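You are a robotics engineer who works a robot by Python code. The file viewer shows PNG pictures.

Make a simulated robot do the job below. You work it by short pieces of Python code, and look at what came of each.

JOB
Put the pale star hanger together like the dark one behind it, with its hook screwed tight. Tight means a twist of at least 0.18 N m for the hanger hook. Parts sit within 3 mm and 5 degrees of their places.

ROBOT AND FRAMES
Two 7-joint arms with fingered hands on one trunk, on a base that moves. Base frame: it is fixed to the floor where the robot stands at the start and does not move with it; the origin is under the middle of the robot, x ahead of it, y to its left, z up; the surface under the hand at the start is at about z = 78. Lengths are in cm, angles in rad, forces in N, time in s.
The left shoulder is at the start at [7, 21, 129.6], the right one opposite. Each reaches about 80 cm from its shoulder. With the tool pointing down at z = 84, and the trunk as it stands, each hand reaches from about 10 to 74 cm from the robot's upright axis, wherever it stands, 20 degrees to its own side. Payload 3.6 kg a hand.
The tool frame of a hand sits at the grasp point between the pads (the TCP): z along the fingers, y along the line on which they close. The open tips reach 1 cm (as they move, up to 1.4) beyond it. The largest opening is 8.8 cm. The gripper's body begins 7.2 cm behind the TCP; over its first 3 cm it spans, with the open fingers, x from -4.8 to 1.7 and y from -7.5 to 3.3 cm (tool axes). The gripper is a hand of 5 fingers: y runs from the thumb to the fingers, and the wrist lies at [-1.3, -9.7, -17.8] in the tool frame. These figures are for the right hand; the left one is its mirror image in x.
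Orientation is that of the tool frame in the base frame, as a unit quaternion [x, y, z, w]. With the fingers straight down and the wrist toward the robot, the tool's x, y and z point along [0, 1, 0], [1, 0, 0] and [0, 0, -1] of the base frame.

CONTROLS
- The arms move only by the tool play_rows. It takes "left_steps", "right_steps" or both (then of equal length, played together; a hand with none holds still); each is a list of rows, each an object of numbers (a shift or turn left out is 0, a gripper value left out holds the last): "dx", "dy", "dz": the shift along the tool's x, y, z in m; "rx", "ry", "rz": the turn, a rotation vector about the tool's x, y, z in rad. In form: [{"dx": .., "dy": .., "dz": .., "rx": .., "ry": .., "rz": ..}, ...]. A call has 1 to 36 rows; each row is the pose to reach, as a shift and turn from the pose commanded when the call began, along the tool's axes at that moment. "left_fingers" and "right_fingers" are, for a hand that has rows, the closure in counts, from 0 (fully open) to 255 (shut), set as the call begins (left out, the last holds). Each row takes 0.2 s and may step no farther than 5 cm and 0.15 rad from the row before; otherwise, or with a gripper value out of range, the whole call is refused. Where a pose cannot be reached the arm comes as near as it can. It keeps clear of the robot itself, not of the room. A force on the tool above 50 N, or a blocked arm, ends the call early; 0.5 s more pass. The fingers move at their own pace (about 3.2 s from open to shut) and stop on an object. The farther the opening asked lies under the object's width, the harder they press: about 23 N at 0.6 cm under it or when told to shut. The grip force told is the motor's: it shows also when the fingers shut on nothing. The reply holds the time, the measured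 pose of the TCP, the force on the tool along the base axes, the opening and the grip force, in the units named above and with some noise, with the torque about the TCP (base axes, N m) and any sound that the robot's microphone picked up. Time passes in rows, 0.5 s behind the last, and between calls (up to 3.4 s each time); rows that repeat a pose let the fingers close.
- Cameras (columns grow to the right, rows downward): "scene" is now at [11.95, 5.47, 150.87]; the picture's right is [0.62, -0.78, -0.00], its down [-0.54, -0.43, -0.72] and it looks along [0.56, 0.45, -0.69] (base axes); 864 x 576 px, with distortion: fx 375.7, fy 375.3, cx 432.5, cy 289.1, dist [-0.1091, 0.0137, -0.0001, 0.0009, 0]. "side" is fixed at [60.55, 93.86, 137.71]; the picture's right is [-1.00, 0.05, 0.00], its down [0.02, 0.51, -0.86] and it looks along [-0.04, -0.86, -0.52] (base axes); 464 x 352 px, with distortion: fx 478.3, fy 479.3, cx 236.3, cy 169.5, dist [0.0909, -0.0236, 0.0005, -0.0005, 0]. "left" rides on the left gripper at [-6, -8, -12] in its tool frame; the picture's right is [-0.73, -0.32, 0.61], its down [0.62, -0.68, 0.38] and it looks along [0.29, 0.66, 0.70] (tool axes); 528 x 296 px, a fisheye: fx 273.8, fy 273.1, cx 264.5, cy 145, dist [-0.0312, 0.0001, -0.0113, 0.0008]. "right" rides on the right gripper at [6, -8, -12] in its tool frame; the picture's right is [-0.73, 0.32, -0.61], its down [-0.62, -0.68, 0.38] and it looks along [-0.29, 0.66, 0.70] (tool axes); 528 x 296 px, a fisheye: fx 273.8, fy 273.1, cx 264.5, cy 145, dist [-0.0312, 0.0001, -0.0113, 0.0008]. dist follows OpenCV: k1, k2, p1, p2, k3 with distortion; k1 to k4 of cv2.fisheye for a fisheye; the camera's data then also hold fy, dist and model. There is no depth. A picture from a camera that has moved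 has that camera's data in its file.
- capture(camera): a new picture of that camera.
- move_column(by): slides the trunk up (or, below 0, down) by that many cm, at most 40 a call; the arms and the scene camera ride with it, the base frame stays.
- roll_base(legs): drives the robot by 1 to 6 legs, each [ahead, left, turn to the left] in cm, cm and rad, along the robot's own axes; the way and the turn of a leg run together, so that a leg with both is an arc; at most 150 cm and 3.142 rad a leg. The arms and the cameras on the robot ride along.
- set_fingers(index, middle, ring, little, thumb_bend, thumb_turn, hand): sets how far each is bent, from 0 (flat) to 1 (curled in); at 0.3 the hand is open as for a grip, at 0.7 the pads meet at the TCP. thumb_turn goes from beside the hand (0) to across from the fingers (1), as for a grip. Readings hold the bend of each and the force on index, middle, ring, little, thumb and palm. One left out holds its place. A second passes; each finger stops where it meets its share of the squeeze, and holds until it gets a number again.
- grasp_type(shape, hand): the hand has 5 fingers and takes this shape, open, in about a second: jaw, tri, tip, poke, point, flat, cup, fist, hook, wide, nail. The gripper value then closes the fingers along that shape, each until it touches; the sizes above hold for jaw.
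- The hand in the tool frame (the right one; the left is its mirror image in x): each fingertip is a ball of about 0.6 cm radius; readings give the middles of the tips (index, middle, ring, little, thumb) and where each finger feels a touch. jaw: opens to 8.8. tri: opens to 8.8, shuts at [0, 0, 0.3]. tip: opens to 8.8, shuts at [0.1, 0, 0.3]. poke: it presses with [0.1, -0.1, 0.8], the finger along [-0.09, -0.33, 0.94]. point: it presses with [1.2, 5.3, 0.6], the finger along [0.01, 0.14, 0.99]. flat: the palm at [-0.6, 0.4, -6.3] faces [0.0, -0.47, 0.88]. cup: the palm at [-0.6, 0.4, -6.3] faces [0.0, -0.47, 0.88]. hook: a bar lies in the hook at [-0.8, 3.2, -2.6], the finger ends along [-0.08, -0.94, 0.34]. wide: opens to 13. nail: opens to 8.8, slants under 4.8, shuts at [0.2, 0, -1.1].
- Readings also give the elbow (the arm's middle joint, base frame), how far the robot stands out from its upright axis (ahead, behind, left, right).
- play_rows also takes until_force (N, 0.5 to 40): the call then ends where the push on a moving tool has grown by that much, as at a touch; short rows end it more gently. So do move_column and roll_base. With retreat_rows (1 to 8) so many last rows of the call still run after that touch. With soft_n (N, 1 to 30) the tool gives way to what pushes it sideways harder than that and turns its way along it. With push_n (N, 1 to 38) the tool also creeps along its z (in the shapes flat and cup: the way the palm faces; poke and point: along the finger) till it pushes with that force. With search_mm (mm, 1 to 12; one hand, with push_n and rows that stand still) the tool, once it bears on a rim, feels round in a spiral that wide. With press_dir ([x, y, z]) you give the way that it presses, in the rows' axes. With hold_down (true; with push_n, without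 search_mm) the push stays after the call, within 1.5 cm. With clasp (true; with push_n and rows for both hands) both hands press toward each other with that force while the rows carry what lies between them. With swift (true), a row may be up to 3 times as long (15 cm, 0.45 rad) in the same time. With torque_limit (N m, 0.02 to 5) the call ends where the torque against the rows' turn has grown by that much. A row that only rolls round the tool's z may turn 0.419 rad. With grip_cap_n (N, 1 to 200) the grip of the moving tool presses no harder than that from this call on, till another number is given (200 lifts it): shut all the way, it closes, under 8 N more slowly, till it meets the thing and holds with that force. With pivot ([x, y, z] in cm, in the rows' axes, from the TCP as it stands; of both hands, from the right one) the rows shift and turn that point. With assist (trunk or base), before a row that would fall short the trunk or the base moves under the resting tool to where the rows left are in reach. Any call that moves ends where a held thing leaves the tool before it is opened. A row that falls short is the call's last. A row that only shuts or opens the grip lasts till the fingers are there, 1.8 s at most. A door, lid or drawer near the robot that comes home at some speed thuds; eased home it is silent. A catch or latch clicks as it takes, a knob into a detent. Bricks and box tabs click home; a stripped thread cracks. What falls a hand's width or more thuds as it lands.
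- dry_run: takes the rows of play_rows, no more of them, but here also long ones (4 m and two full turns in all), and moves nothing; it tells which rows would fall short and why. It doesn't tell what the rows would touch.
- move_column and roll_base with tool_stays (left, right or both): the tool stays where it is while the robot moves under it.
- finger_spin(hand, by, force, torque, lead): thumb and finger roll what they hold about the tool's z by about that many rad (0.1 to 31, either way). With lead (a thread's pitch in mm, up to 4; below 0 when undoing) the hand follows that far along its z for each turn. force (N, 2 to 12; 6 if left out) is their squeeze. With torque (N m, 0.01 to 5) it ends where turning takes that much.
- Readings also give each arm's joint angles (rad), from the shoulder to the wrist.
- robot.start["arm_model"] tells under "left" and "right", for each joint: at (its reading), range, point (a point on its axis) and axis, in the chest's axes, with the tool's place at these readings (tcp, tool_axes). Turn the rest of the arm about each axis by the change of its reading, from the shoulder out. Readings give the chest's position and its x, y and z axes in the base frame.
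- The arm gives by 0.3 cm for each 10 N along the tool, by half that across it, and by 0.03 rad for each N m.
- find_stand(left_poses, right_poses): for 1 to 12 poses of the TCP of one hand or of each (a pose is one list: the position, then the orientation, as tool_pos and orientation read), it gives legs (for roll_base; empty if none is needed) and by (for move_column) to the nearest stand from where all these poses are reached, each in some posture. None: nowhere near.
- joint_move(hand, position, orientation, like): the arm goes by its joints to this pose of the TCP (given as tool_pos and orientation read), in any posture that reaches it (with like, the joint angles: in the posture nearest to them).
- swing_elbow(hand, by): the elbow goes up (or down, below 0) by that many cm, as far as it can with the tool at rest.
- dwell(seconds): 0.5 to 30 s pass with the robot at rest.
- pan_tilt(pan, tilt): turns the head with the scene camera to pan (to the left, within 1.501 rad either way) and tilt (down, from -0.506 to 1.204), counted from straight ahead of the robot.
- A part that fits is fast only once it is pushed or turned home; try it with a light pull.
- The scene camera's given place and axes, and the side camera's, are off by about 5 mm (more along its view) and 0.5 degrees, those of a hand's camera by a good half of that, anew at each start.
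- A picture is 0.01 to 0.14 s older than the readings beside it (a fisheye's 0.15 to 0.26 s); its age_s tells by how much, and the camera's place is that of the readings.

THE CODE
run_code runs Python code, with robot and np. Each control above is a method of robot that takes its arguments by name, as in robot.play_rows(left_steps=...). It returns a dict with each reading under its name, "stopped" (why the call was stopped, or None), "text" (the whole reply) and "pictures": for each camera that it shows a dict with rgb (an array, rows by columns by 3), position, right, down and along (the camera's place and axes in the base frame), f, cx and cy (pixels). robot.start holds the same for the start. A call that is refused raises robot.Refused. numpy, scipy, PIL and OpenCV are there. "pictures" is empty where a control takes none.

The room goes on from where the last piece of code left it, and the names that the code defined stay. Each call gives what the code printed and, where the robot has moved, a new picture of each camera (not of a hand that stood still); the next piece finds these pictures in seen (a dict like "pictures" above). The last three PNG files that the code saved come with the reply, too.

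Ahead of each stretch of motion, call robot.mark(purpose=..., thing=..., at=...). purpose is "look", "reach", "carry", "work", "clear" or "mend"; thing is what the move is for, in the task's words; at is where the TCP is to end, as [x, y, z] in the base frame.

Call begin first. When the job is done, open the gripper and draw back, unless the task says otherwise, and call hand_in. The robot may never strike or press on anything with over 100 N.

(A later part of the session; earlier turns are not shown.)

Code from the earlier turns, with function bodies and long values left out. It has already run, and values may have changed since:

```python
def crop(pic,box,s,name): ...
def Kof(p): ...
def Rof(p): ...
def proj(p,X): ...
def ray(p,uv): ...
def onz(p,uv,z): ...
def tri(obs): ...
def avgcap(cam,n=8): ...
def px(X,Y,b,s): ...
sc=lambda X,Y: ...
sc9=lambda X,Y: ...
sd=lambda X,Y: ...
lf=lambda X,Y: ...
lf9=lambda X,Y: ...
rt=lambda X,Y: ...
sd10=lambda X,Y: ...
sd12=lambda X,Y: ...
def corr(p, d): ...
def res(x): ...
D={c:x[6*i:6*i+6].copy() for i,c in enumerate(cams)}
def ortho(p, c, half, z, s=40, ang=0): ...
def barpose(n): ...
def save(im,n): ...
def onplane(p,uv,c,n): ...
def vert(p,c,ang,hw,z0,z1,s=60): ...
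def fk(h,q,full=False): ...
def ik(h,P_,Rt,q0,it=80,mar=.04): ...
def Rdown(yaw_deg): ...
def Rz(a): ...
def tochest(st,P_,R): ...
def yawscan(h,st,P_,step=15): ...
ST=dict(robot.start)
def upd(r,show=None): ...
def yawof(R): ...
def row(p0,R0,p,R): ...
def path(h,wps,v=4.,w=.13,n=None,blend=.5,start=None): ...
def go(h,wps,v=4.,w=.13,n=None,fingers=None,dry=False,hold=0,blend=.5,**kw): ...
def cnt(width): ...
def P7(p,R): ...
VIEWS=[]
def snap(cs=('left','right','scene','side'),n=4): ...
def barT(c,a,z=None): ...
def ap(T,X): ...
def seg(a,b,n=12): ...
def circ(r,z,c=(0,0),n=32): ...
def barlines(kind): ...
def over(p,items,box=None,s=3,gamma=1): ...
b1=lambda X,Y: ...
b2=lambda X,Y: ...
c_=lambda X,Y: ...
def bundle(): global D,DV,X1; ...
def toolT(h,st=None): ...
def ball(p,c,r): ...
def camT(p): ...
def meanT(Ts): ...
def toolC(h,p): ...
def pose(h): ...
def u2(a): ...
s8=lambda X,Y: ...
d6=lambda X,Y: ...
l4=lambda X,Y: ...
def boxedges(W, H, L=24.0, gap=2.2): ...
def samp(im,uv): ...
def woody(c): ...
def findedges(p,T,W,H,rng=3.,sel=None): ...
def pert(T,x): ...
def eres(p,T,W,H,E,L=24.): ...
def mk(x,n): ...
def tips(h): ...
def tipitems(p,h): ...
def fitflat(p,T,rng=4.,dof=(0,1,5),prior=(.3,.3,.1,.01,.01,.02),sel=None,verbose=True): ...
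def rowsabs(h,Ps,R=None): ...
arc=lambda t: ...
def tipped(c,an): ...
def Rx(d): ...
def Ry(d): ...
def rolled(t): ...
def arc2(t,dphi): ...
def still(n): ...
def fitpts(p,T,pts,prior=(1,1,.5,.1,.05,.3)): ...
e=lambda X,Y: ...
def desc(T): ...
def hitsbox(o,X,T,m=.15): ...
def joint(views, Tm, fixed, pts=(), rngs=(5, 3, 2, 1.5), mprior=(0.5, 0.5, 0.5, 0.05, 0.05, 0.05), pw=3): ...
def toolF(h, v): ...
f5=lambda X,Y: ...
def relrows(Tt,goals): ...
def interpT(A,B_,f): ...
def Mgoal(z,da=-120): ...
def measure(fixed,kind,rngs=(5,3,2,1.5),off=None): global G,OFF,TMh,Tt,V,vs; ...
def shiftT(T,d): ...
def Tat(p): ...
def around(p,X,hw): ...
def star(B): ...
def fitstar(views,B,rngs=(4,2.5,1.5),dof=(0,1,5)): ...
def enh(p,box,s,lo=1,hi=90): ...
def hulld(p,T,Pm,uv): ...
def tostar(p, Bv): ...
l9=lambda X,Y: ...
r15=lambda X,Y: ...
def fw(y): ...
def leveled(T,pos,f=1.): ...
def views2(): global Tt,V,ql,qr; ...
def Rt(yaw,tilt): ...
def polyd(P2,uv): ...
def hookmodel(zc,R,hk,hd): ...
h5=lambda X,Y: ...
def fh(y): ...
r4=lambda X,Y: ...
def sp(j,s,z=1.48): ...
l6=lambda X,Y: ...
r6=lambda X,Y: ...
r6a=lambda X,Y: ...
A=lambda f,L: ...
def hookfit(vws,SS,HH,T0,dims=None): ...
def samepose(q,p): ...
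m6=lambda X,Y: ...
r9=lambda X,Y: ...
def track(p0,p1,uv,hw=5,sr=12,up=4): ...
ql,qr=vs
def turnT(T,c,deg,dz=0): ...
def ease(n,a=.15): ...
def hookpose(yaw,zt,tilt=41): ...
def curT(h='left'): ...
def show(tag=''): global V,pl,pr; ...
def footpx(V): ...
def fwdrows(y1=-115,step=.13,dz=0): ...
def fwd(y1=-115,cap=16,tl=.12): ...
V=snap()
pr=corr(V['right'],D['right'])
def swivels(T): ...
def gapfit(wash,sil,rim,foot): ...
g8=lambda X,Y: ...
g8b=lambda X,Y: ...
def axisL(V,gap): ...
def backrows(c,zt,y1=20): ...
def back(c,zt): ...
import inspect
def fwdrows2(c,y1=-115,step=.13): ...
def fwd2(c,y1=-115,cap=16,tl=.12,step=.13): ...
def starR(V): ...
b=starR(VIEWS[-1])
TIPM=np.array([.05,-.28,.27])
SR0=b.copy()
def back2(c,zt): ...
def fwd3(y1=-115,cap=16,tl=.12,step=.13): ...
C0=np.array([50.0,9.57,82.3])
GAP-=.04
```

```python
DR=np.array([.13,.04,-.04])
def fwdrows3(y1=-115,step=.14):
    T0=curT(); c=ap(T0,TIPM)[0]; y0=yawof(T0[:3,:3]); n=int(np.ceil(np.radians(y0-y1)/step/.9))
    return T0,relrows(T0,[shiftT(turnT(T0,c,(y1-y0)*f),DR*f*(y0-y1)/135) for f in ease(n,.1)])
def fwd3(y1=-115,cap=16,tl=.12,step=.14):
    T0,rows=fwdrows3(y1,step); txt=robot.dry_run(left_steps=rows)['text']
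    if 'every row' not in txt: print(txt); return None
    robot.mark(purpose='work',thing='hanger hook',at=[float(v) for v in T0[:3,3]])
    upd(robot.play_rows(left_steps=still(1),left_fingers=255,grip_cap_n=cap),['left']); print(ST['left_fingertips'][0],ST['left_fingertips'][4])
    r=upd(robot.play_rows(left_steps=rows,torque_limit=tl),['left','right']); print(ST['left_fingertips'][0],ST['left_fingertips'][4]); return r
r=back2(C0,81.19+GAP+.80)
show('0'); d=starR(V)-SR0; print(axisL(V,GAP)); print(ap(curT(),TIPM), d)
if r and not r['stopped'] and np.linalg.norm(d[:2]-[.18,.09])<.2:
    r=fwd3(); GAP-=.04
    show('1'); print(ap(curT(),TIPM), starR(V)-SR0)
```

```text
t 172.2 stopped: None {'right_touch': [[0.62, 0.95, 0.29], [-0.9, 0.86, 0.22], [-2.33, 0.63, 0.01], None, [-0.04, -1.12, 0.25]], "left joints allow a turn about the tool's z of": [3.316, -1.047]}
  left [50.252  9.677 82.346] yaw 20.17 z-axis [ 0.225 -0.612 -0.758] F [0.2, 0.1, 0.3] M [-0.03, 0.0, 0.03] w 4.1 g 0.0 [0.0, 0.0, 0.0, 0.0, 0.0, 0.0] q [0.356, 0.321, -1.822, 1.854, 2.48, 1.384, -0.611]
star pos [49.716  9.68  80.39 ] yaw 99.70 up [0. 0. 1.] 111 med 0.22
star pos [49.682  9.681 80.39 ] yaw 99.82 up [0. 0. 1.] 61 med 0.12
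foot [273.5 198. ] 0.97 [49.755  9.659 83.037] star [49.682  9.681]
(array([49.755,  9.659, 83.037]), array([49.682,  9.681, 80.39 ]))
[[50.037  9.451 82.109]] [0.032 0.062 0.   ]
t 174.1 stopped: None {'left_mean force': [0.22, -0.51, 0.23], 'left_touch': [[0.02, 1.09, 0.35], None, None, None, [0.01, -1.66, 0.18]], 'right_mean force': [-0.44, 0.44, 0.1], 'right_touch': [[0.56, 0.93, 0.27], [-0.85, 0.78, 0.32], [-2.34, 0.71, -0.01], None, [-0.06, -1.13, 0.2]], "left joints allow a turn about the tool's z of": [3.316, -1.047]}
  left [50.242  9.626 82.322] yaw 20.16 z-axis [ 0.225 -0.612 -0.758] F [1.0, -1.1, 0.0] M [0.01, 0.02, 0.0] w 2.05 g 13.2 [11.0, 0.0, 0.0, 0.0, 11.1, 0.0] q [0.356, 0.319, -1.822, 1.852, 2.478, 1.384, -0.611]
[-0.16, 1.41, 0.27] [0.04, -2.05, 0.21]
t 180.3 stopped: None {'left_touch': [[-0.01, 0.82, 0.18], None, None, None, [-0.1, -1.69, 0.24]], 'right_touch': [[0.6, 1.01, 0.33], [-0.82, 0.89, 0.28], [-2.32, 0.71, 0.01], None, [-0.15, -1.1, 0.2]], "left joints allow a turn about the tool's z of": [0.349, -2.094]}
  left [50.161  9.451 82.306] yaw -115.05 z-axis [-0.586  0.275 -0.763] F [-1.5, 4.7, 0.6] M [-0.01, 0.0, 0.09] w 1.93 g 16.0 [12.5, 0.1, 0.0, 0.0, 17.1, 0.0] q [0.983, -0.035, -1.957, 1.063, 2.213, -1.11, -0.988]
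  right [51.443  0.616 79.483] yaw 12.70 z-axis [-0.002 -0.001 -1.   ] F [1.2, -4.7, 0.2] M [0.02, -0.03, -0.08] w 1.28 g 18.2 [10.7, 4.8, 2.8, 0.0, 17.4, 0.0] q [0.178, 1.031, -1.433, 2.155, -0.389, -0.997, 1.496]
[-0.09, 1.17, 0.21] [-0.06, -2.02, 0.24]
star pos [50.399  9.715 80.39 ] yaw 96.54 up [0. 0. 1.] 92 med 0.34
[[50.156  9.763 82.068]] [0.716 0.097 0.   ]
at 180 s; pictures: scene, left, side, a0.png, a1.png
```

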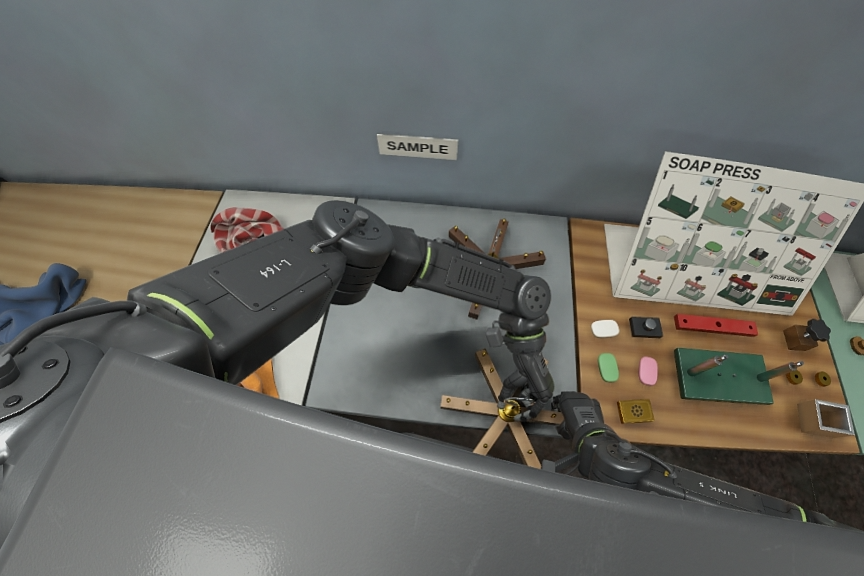

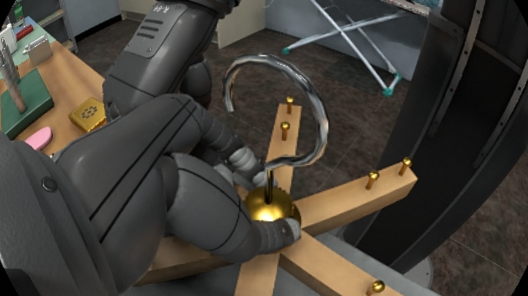

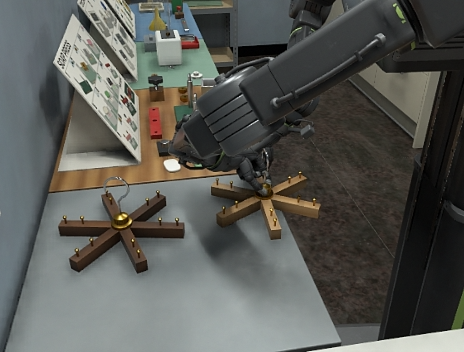

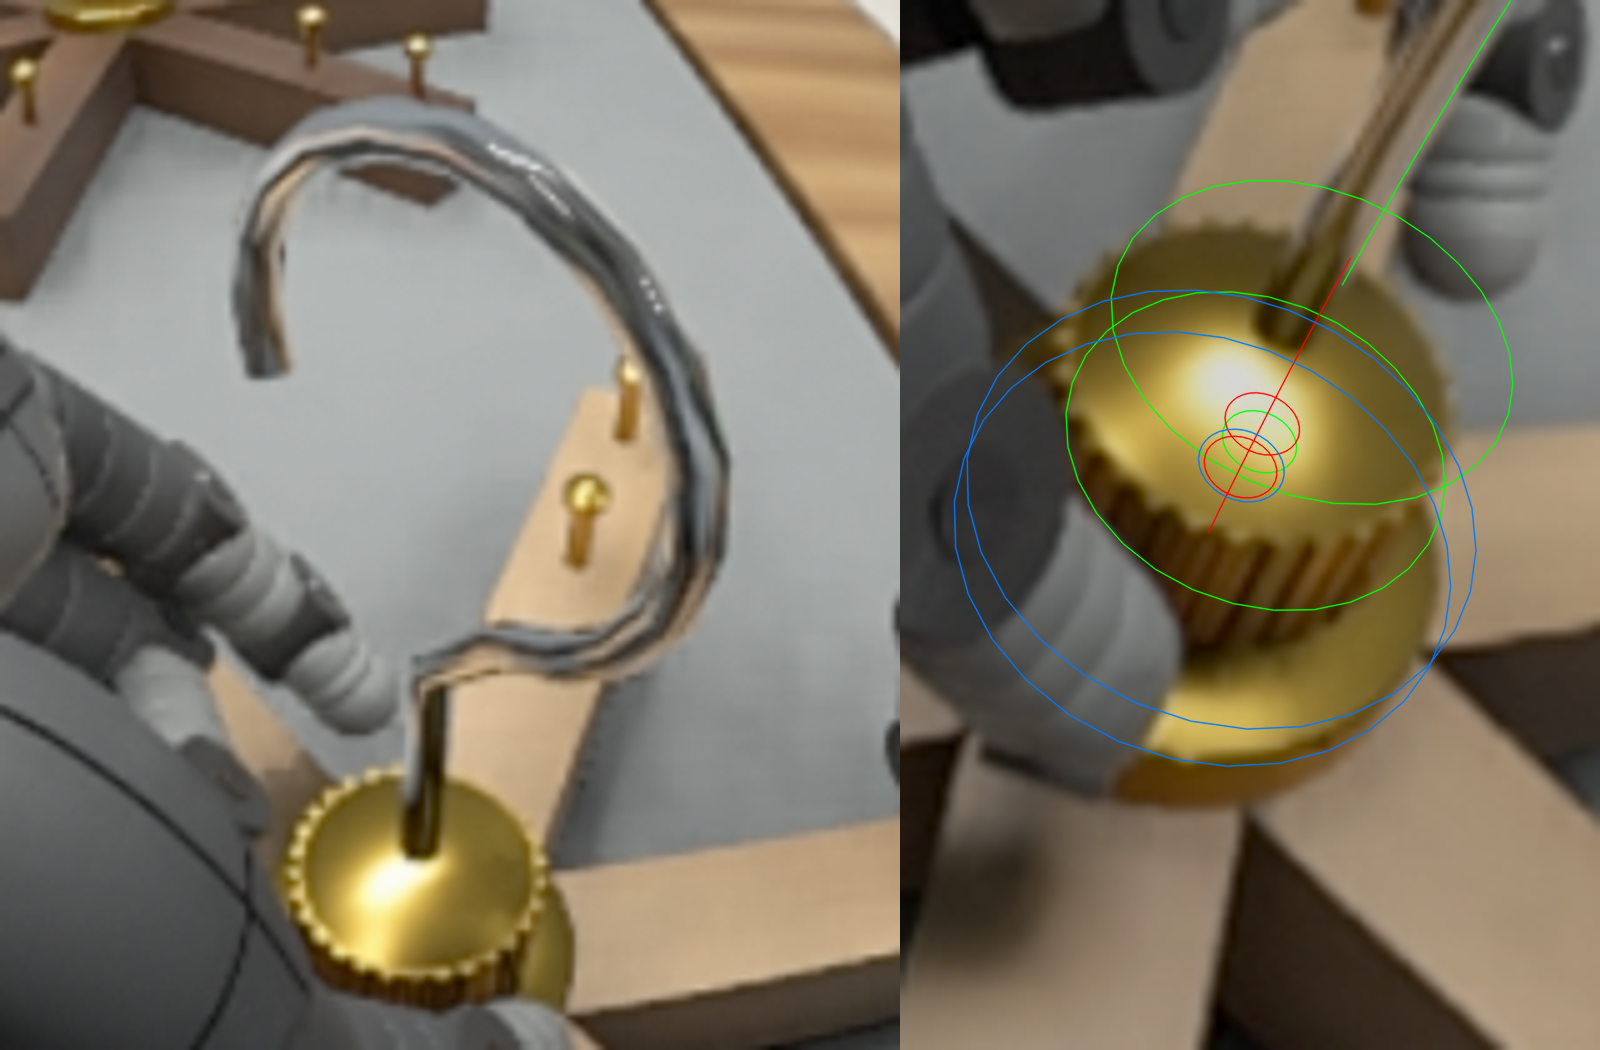

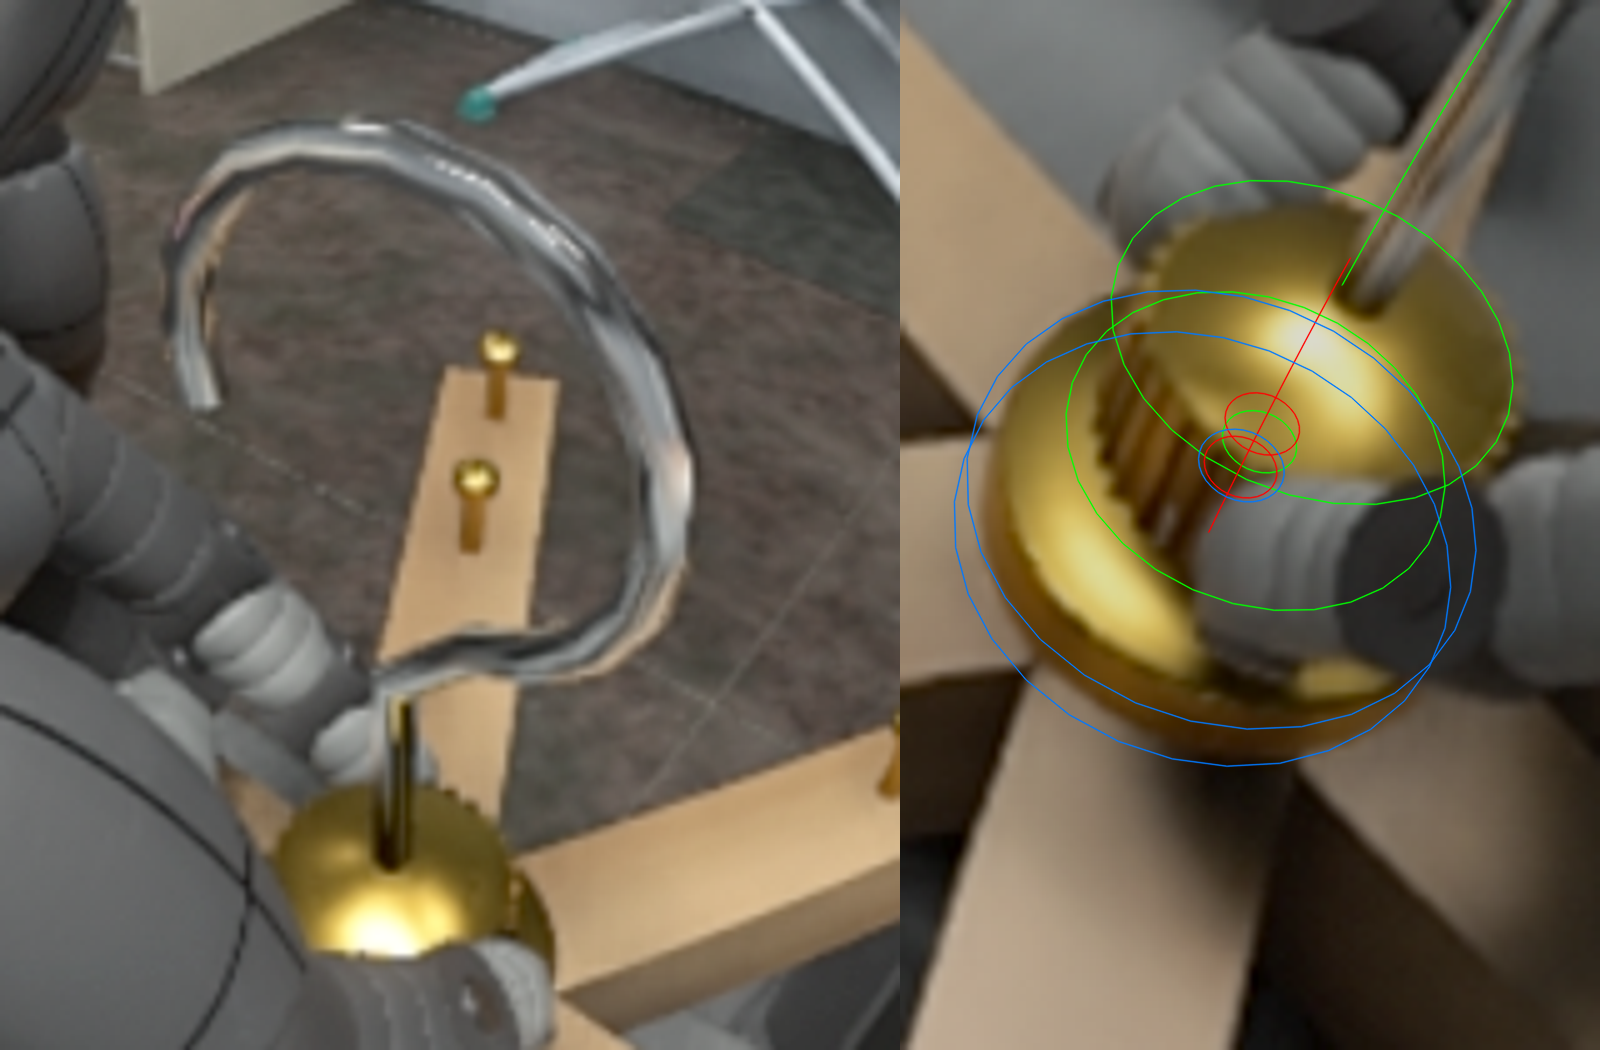

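```python
print(r['text'])
c=robot.capture(camera='left'); print([k for k in c if k!='pictures'])
print([k for k in r if 'sound' in k.lower()])
imgs=[over(samepose(qr,corr(Vv['right'],D['right'])),[],(95,15,195,125),6,.6) for Vv in VIEWS[-6:]]
save(np.vstack([np.hstack(imgs[0::2]),np.hstack(imgs[1::2])]),'b.png')
```

```text
time: 180.3
left_tool_pos: [50.09, 9.3, 82.39]
left_orientation: [0.916, -0.204, -0.337, -0.075]
left_contact_force: [-1.5, 4.7, 0.6]
left_moment: [-0.01, 0.0, 0.09]
left_width: 1.93
left_gripper_force: 16.0
left_shape: tip
left_bend: [0.65, 1.0, 1.0, 1.0, 0.57, 1.0]
left_finger forces: [12.5, 0.1, 0.0, 0.0, 17.1, 0.0]
left_fingertips: [[-0.09, 1.17, 0.21], [0.67, -0.1, -4.93], [2.07, -0.44, -5.48], [3.16, -0.48, -5.8], [-0.06, -2.02, 0.24]]
left_touch: [[-0.01, 0.82, 0.18], -, -, -, [-0.1, -1.69, 0.24]]
left_joint angles: [0.983, -0.035, -1.957, 1.063, 2.213, -1.11, -0.988]
left_elbow: [57.07, 35.56, 111.73]
right_tool_pos: [51.41, 0.65, 79.51]
right_orientation: [0.625, 0.781, -0.001, 0.0]
right_contact_force: [1.2, -4.7, 0.2]
right_moment: [0.02, -0.03, -0.08]
right_width: 1.28
right_gripper_force: 18.2
right_shape: jaw
right_bend: [0.63, 0.64, 0.66, 0.69, 0.62, 1.0]
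right_finger forces: [10.7, 4.8, 2.8, 0.0, 17.4, 0.0]
right_fingertips: [[0.51, 1.31, 0.3], [-0.89, 1.14, 0.32], [-2.32, 1.07, -0.01], [-3.63, 0.75, -1.0], [-0.01, -1.36, 0.21]]
right_touch: [[0.6, 1.01, 0.33], [-0.82, 0.89, 0.28], [-2.32, 0.71, 0.01], -, [-0.15, -1.1, 0.2]]
right_joint angles: [0.178, 1.031, -1.433, 2.155, -0.389, -0.997, 1.496]
right_elbow: [36.35, -27.61, 111.63]
left joints allow a turn about the tool's z of: [0.349, -2.094]
trunk travel left (down, up): [-83.0, 11.0]
robot x, y, heading: [25.36, 18.28, 0.001]
stands out: [46.3, 26.7, 26.9, 52.5]
chest position: [25.66, 18.16, 129.41]
chest axes: [[1.0, 0.0042, -0.0019], [-0.0042, 1.0, 0.0013], [0.0019, -0.0013, 1.0]]
head pan, tilt: [0.25, 1.098]
['stopped', 'text', 'taken']
[]
at 180 s; pictures: b.png
```

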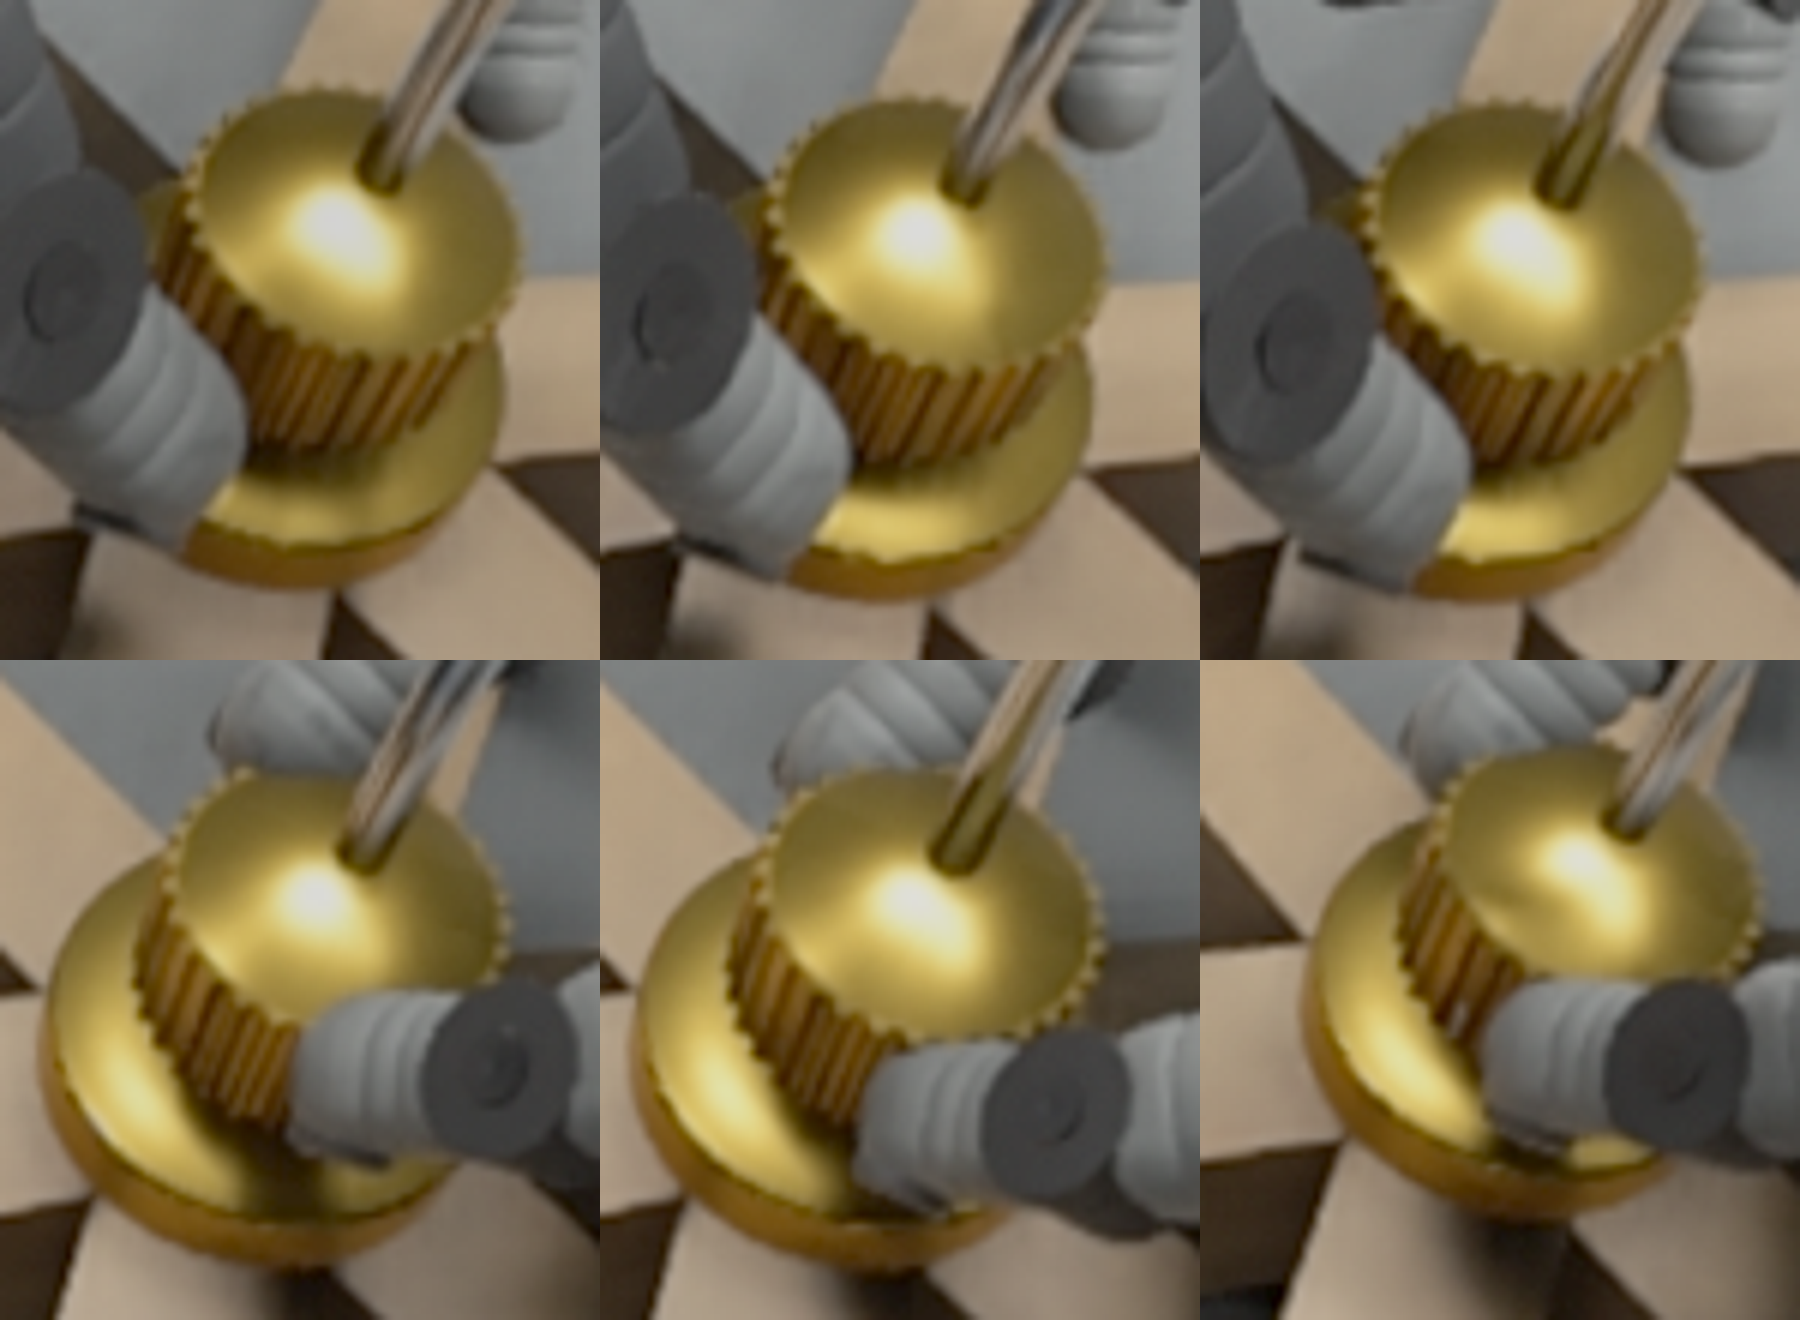

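```python
def back3():
    global V
    robot.mark(purpose='work',thing='hanger hook',at=[float(v) for v in curT()[:3,3]])
    upd(robot.play_rows(left_steps=still(1),left_fingers=cnt(4.1)))
    V=snap(('right',)); s=starR(V); zt=81.19+max(GAP,.1)+.85; c=np.r_[s[:2]+[.13,0.],zt]
    rows=backrows(c,zt); txt=robot.dry_run(left_steps=rows)['text']
    if 'every row' not in txt or np.linalg.norm(c[:2]-C0[:2])>.9: print(txt,c); return None
    return upd(robot.play_rows(left_steps=rows),['left'])
r=back3()
show('0'); s=starR(V); print(axisL(V,GAP)); print(ap(curT(),TIPM), ap(curT(),TIPM)[0]-s)
save(over(samepose(qr,pr),[],(95,15,195,120),8,.7),'g.png')
```

```text
star pos [50.363  9.655 80.39 ] yaw 95.87 up [0. 0. 1.] 74 med 0.22
t 186.3 stopped: None {'right_touch': [[0.53, 1.04, 0.32], [-0.83, 0.93, 0.45], [-2.26, 0.74, 0.04], None, [0.06, -1.11, 0.28]], "left joints allow a turn about the tool's z of": [3.316, -1.047]}
  left [50.829  9.854 82.419] yaw 19.57 z-axis [ 0.217 -0.616 -0.757] F [0.2, -0.2, -0.2] M [-0.01, 0.02, 0.02] w 4.13 g 0.0 [0.0, 0.1, 0.1, 0.1, 0.1, 0.1] q [0.389, 0.33, -1.834, 1.857, 2.505, 1.37, -0.599]
star pos [50.364  9.739 80.39 ] yaw 96.12 up [0. 0. 1.] 122 med 0.28
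star pos [50.406  9.677 80.39 ] yaw 96.53 up [0. 0. 1.] 66 med 0.15
foot [275.75 196.5 ] 0.97 [50.505  9.717 82.997] star [50.406  9.677]
(array([50.505,  9.717, 82.997]), array([50.406,  9.677, 80.39 ]))
[[50.61   9.629 82.182]] [ 0.247 -0.109  1.793]
at 186 s; pictures: scene, left, side, a0.png, g.png
```

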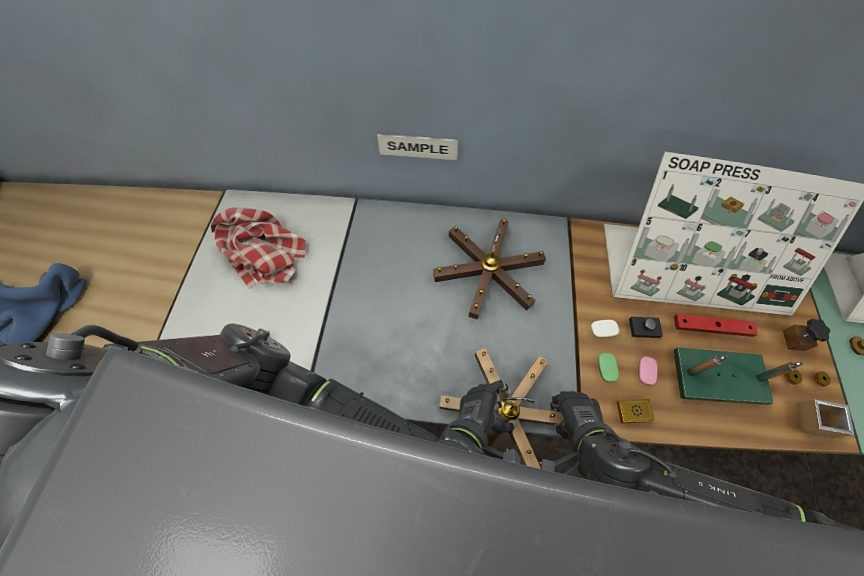

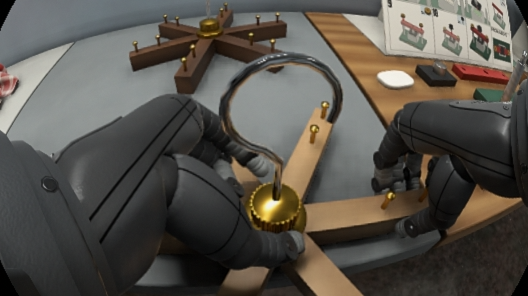

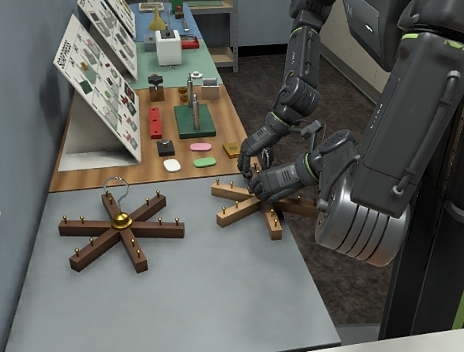

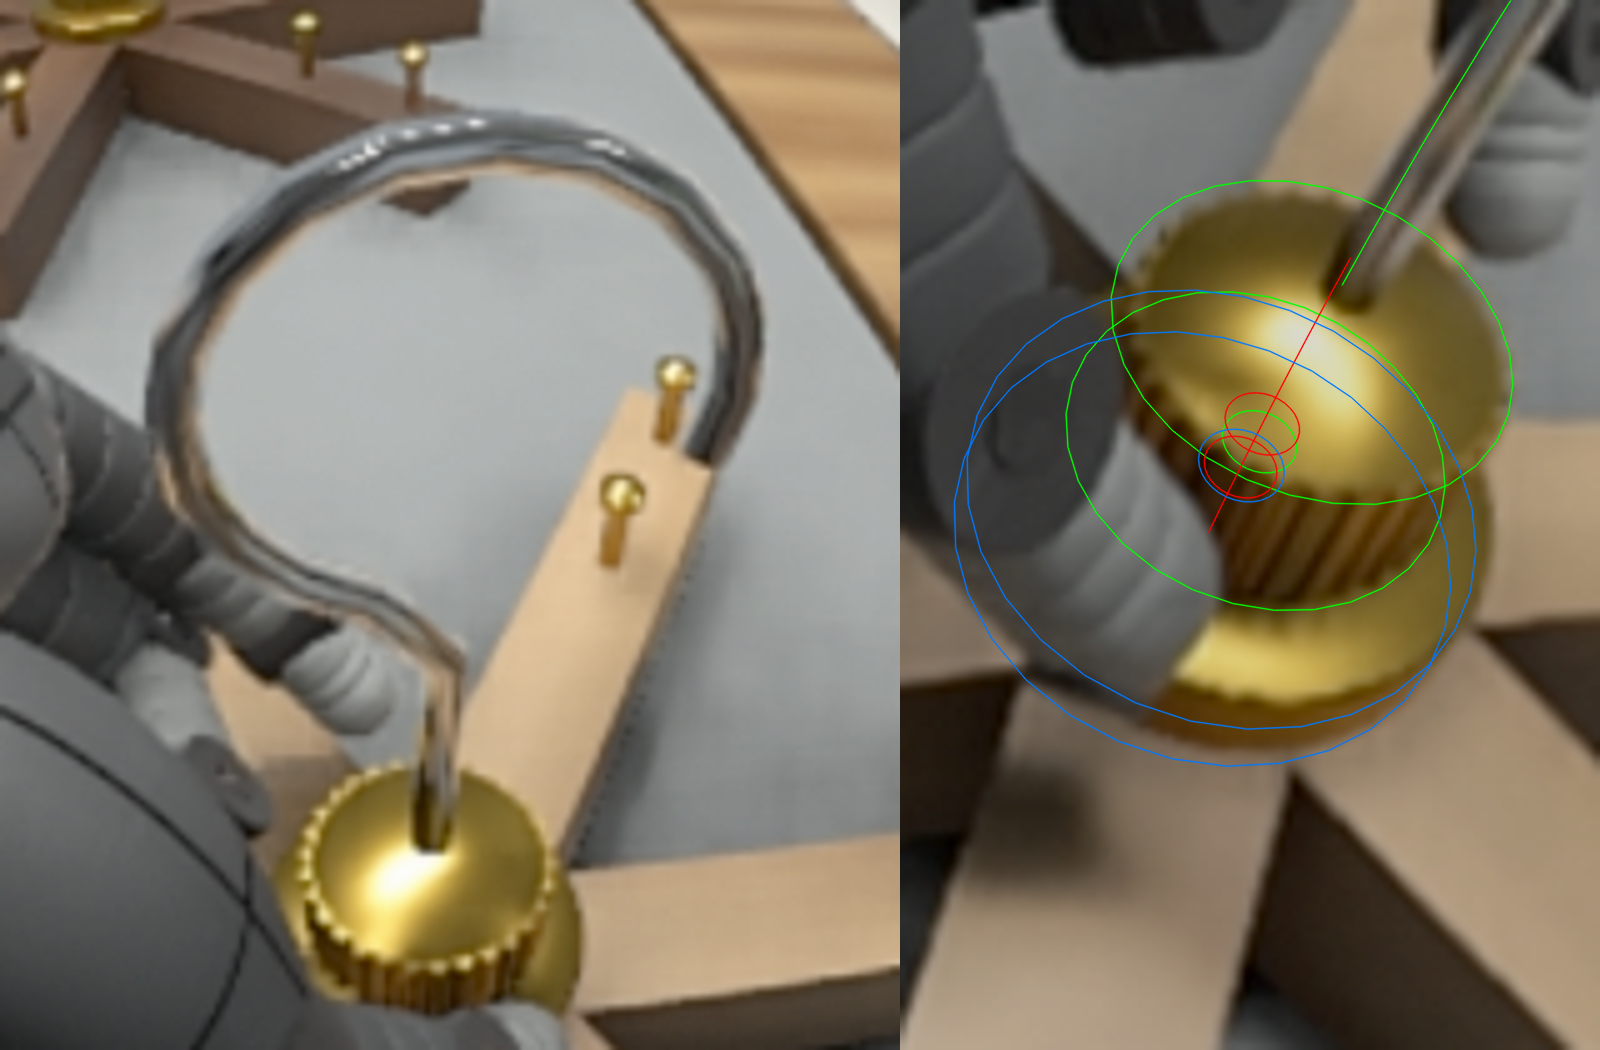

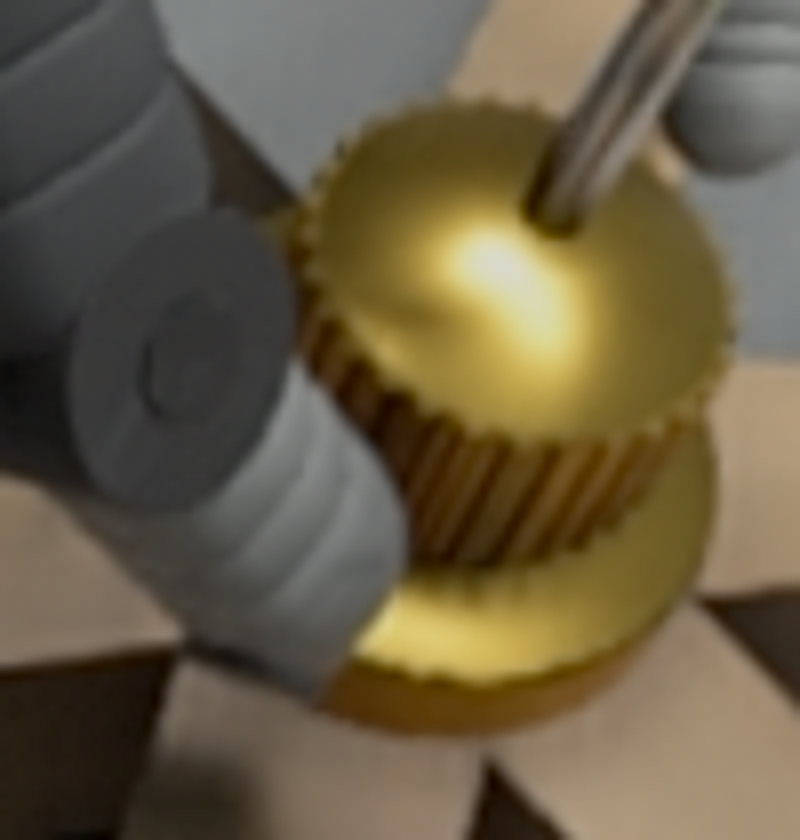

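```python
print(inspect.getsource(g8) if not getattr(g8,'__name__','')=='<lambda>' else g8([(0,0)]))
x=gapfit(g8([(330,712),(400,735),(470,737),(550,718),(620,678),(680,612),(712,545),(721,480),(710,425),(275,218)]),
 g8([(440,100),(500,96),(385,115),(340,148),(300,205),(700,215),(728,270),(738,330),(720,395),(690,450),(645,510),(585,549),(520,566),(450,566)]),
 g8([(320,295),(370,372),(440,420),(520,443),(600,445),(670,423)]),g8([(552,212)])[0])
DR=np.array([.0,0,-.04])
r=fwd3(); GAP-=.04
show('1'); print(ap(curT(),TIPM), starR(V)-s)
```

```text
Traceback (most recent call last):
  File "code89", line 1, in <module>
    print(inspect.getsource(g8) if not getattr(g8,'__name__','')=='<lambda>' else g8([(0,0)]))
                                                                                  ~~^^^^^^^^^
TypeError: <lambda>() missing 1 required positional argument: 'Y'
at 186 s; pictures: none, as the robot has not moved
```

```python
G=lambda L:np.array([g8(*p) for p in L]); print(G([(0,0),(800,840)]))
x=gapfit(G([(330,712),(400,735),(470,737),(550,718),(620,678),(680,612),(712,545),(721,480),(710,425),(275,218)]),
 G([(440,100),(500,96),(385,115),(340,148),(300,205),(700,215),(728,270),(738,330),(720,395),(690,450),(645,510),(585,549),(520,566),(450,566)]),
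 G([(320,295),(370,372),(440,420),(520,443),(600,445),(670,423)]),G([(552,212)])[0])
DR=np.array([.0,0,-.04])
r=fwd3(); GAP-=.04
show('1'); print(ap(curT(),TIPM), starR(V)-s)
```

```text
[[ 94.5  14.5]
 [194.5 119.5]]
star shift [0.252 0.031] gap 0.136 rms 0.56
t 188.4 stopped: None {'left_mean force': [-0.15, 0.18, 0.09], 'left_touch': [[-0.05, 0.93, 0.32], None, None, None, [0.08, -1.8, 0.24]], 'right_mean force': [0.23, -0.29, -0.07], 'right_touch': [[0.52, 0.97, 0.27], [-0.81, 0.94, 0.44], [-2.23, 0.75, 0.02], None, [0.03, -1.09, 0.21]], "left joints allow a turn about the tool's z of": [3.316, -1.047]}
  left [50.879  9.841 82.43 ] yaw 19.57 z-axis [ 0.217 -0.618 -0.756] F [-0.9, 0.7, -0.2] M [0.01, 0.05, 0.02] w 1.89 g 15.7 [14.1, 0.0, 0.0, 0.1, 14.9, 0.1] q [0.389, 0.33, -1.834, 1.857, 2.505, 1.368, -0.599]
[-0.03, 1.21, 0.33] [0.04, -2.15, 0.2]
t 193.9 stopped: None {'left_touch': [[-0.03, 1.07, 0.28], None, None, None, [-0.02, -1.74, 0.23]], 'right_touch': [[0.67, 1.08, 0.41], [-0.91, 0.86, 0.32], [-2.18, 0.56, -0.05], None, [-0.01, -1.13, 0.19]], "left joints allow a turn about the tool's z of": [0.349, -2.094]}
  left [50.565  9.503 82.391] yaw -114.56 z-axis [-0.591  0.271 -0.759] F [-1.5, -0.1, 0.5] M [0.0, -0.01, 0.04] w 1.89 g 15.7 [15.4, 0.0, 0.0, 0.0, 15.7, 0.0] q [0.998, -0.044, -1.983, 1.044, 2.255, -1.105, -1.005]
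  right [51.47   0.69  79.538] yaw 12.63 z-axis [-0.002  0.001 -1.   ] F [0.9, -0.5, 0.1] M [-0.01, -0.02, -0.08] w 1.22 g 18.1 [11.0, 4.2, 2.4, 0.0, 16.8, 0.1] q [0.178, 1.028, -1.435, 2.155, -0.389, -0.997, 1.496]
[-0.06, 1.38, 0.27] [0.04, -2.15, 0.2]
star pos [50.526  9.766 80.39 ] yaw 95.50 up [0. 0. 1.] 102 med 0.32
[[50.556  9.815 82.154]] [0.162 0.027 0.   ]
at 194 s; pictures: scene, left, side, a1.png
```

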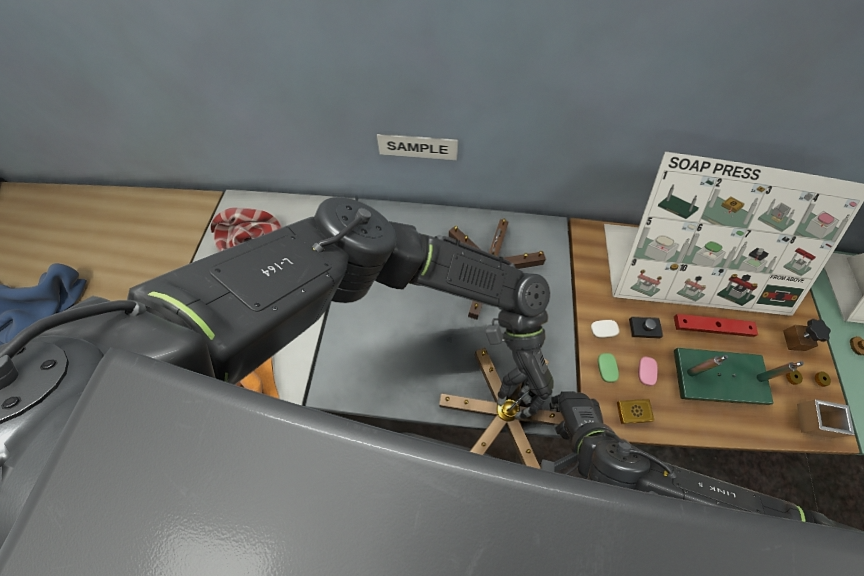

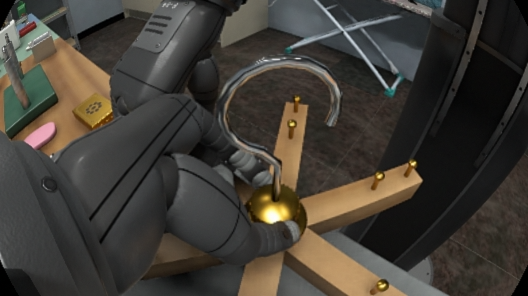

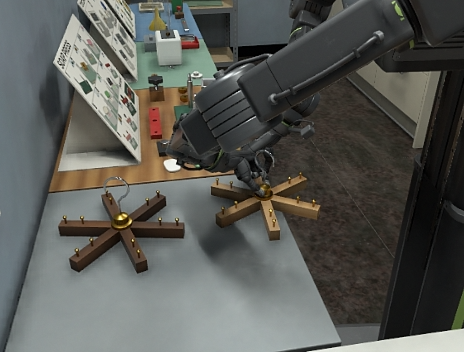

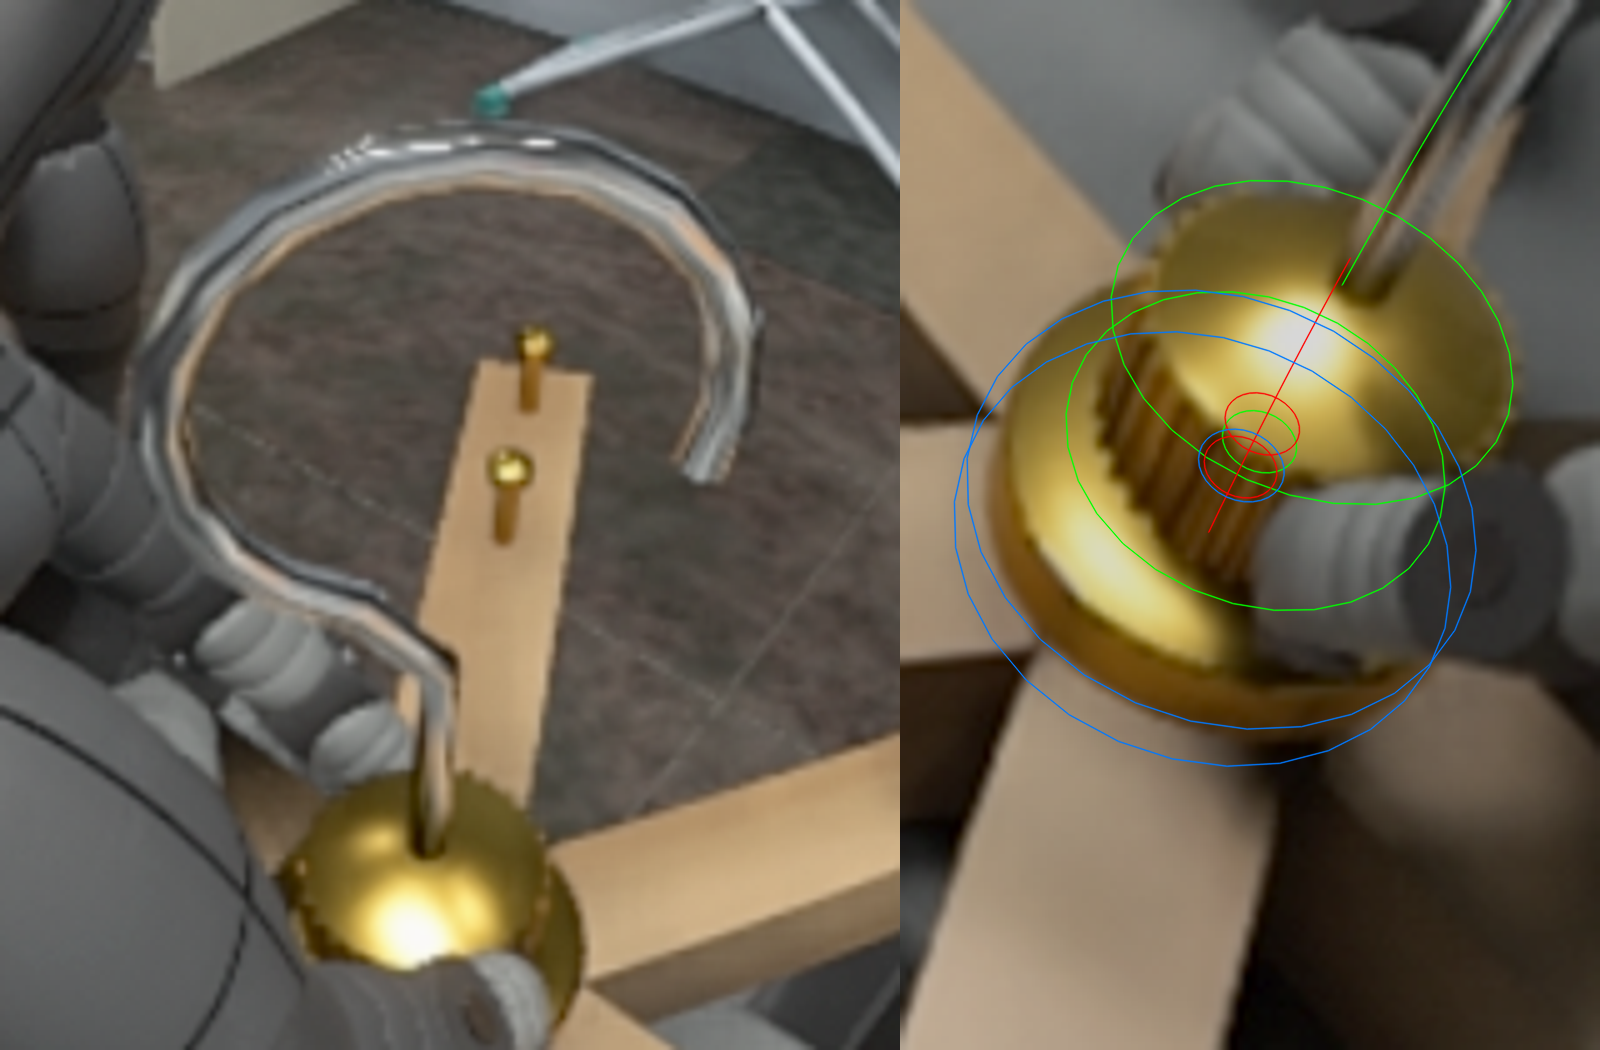

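```python
GAP=.09
def back3(off=(.03,-.02),y1=20):
    global V
    robot.mark(purpose='work',thing='hanger hook',at=[float(v) for v in curT()[:3,3]])
    upd(robot.play_rows(left_steps=still(1),left_fingers=cnt(4.1)))
    V=snap(('right',)); s=starR(V); zt=81.19+max(GAP,.1)+.85; c=np.r_[s[:2]+off,zt]
    rows=backrows(c,zt,y1); txt=robot.dry_run(left_steps=rows)['text']
    if 'every row' not in txt or np.linalg.norm(c[:2]-C0[:2])>1.2: print(txt,c); return None
    return upd(robot.play_rows(left_steps=rows),['left'])
r=back3()
show('0'); s=starR(V); X,Xs=axisL(V,GAP); e=ap(curT(),TIPM)[0]-s; print(e)
save(over(samepose(qr,pr),[],(95,15,195,120),8,.7),'g.png')
if r and not r['stopped'] and np.linalg.norm(e[:2]-[.13,-.08])<.17:
    r=fwd3(); GAP-=.047
    show('1'); print(ap(curT(),TIPM), starR(V)-s)
```

```text
star pos [50.53   9.774 80.39 ] yaw 95.50 up [0. 0. 1.] 86 med 0.25
t 200.1 stopped: None {'right_touch': [[0.63, 1.01, 0.37], [-0.91, 0.82, 0.34], [-2.25, 0.74, 0.04], None, [-0.09, -1.13, 0.24]], "left joints allow a turn about the tool's z of": [3.316, -1.047]}
  left [50.993  9.929 82.441] yaw 19.90 z-axis [ 0.222 -0.617 -0.755] F [0.1, -0.1, 0.2] M [-0.02, -0.01, 0.01] w 4.09 g 0.1 [0.1, 0.0, 0.1, 0.0, 0.1, 0.0] q [0.389, 0.33, -1.836, 1.857, 2.501, 1.372, -0.593]
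star pos [50.41   9.762 80.39 ] yaw 95.44 up [0. 0. 1.] 121 med 0.17
star pos [50.624  9.799 80.39 ] yaw 95.49 up [0. 0. 1.] 66 med 0.21
foot [275.75 197.5 ] 0.98 [50.68   9.785 82.903] star [50.624  9.799]
[ 0.367 -0.06   1.815]
at 200 s; pictures: scene, left, side, a0.png, g.png
```

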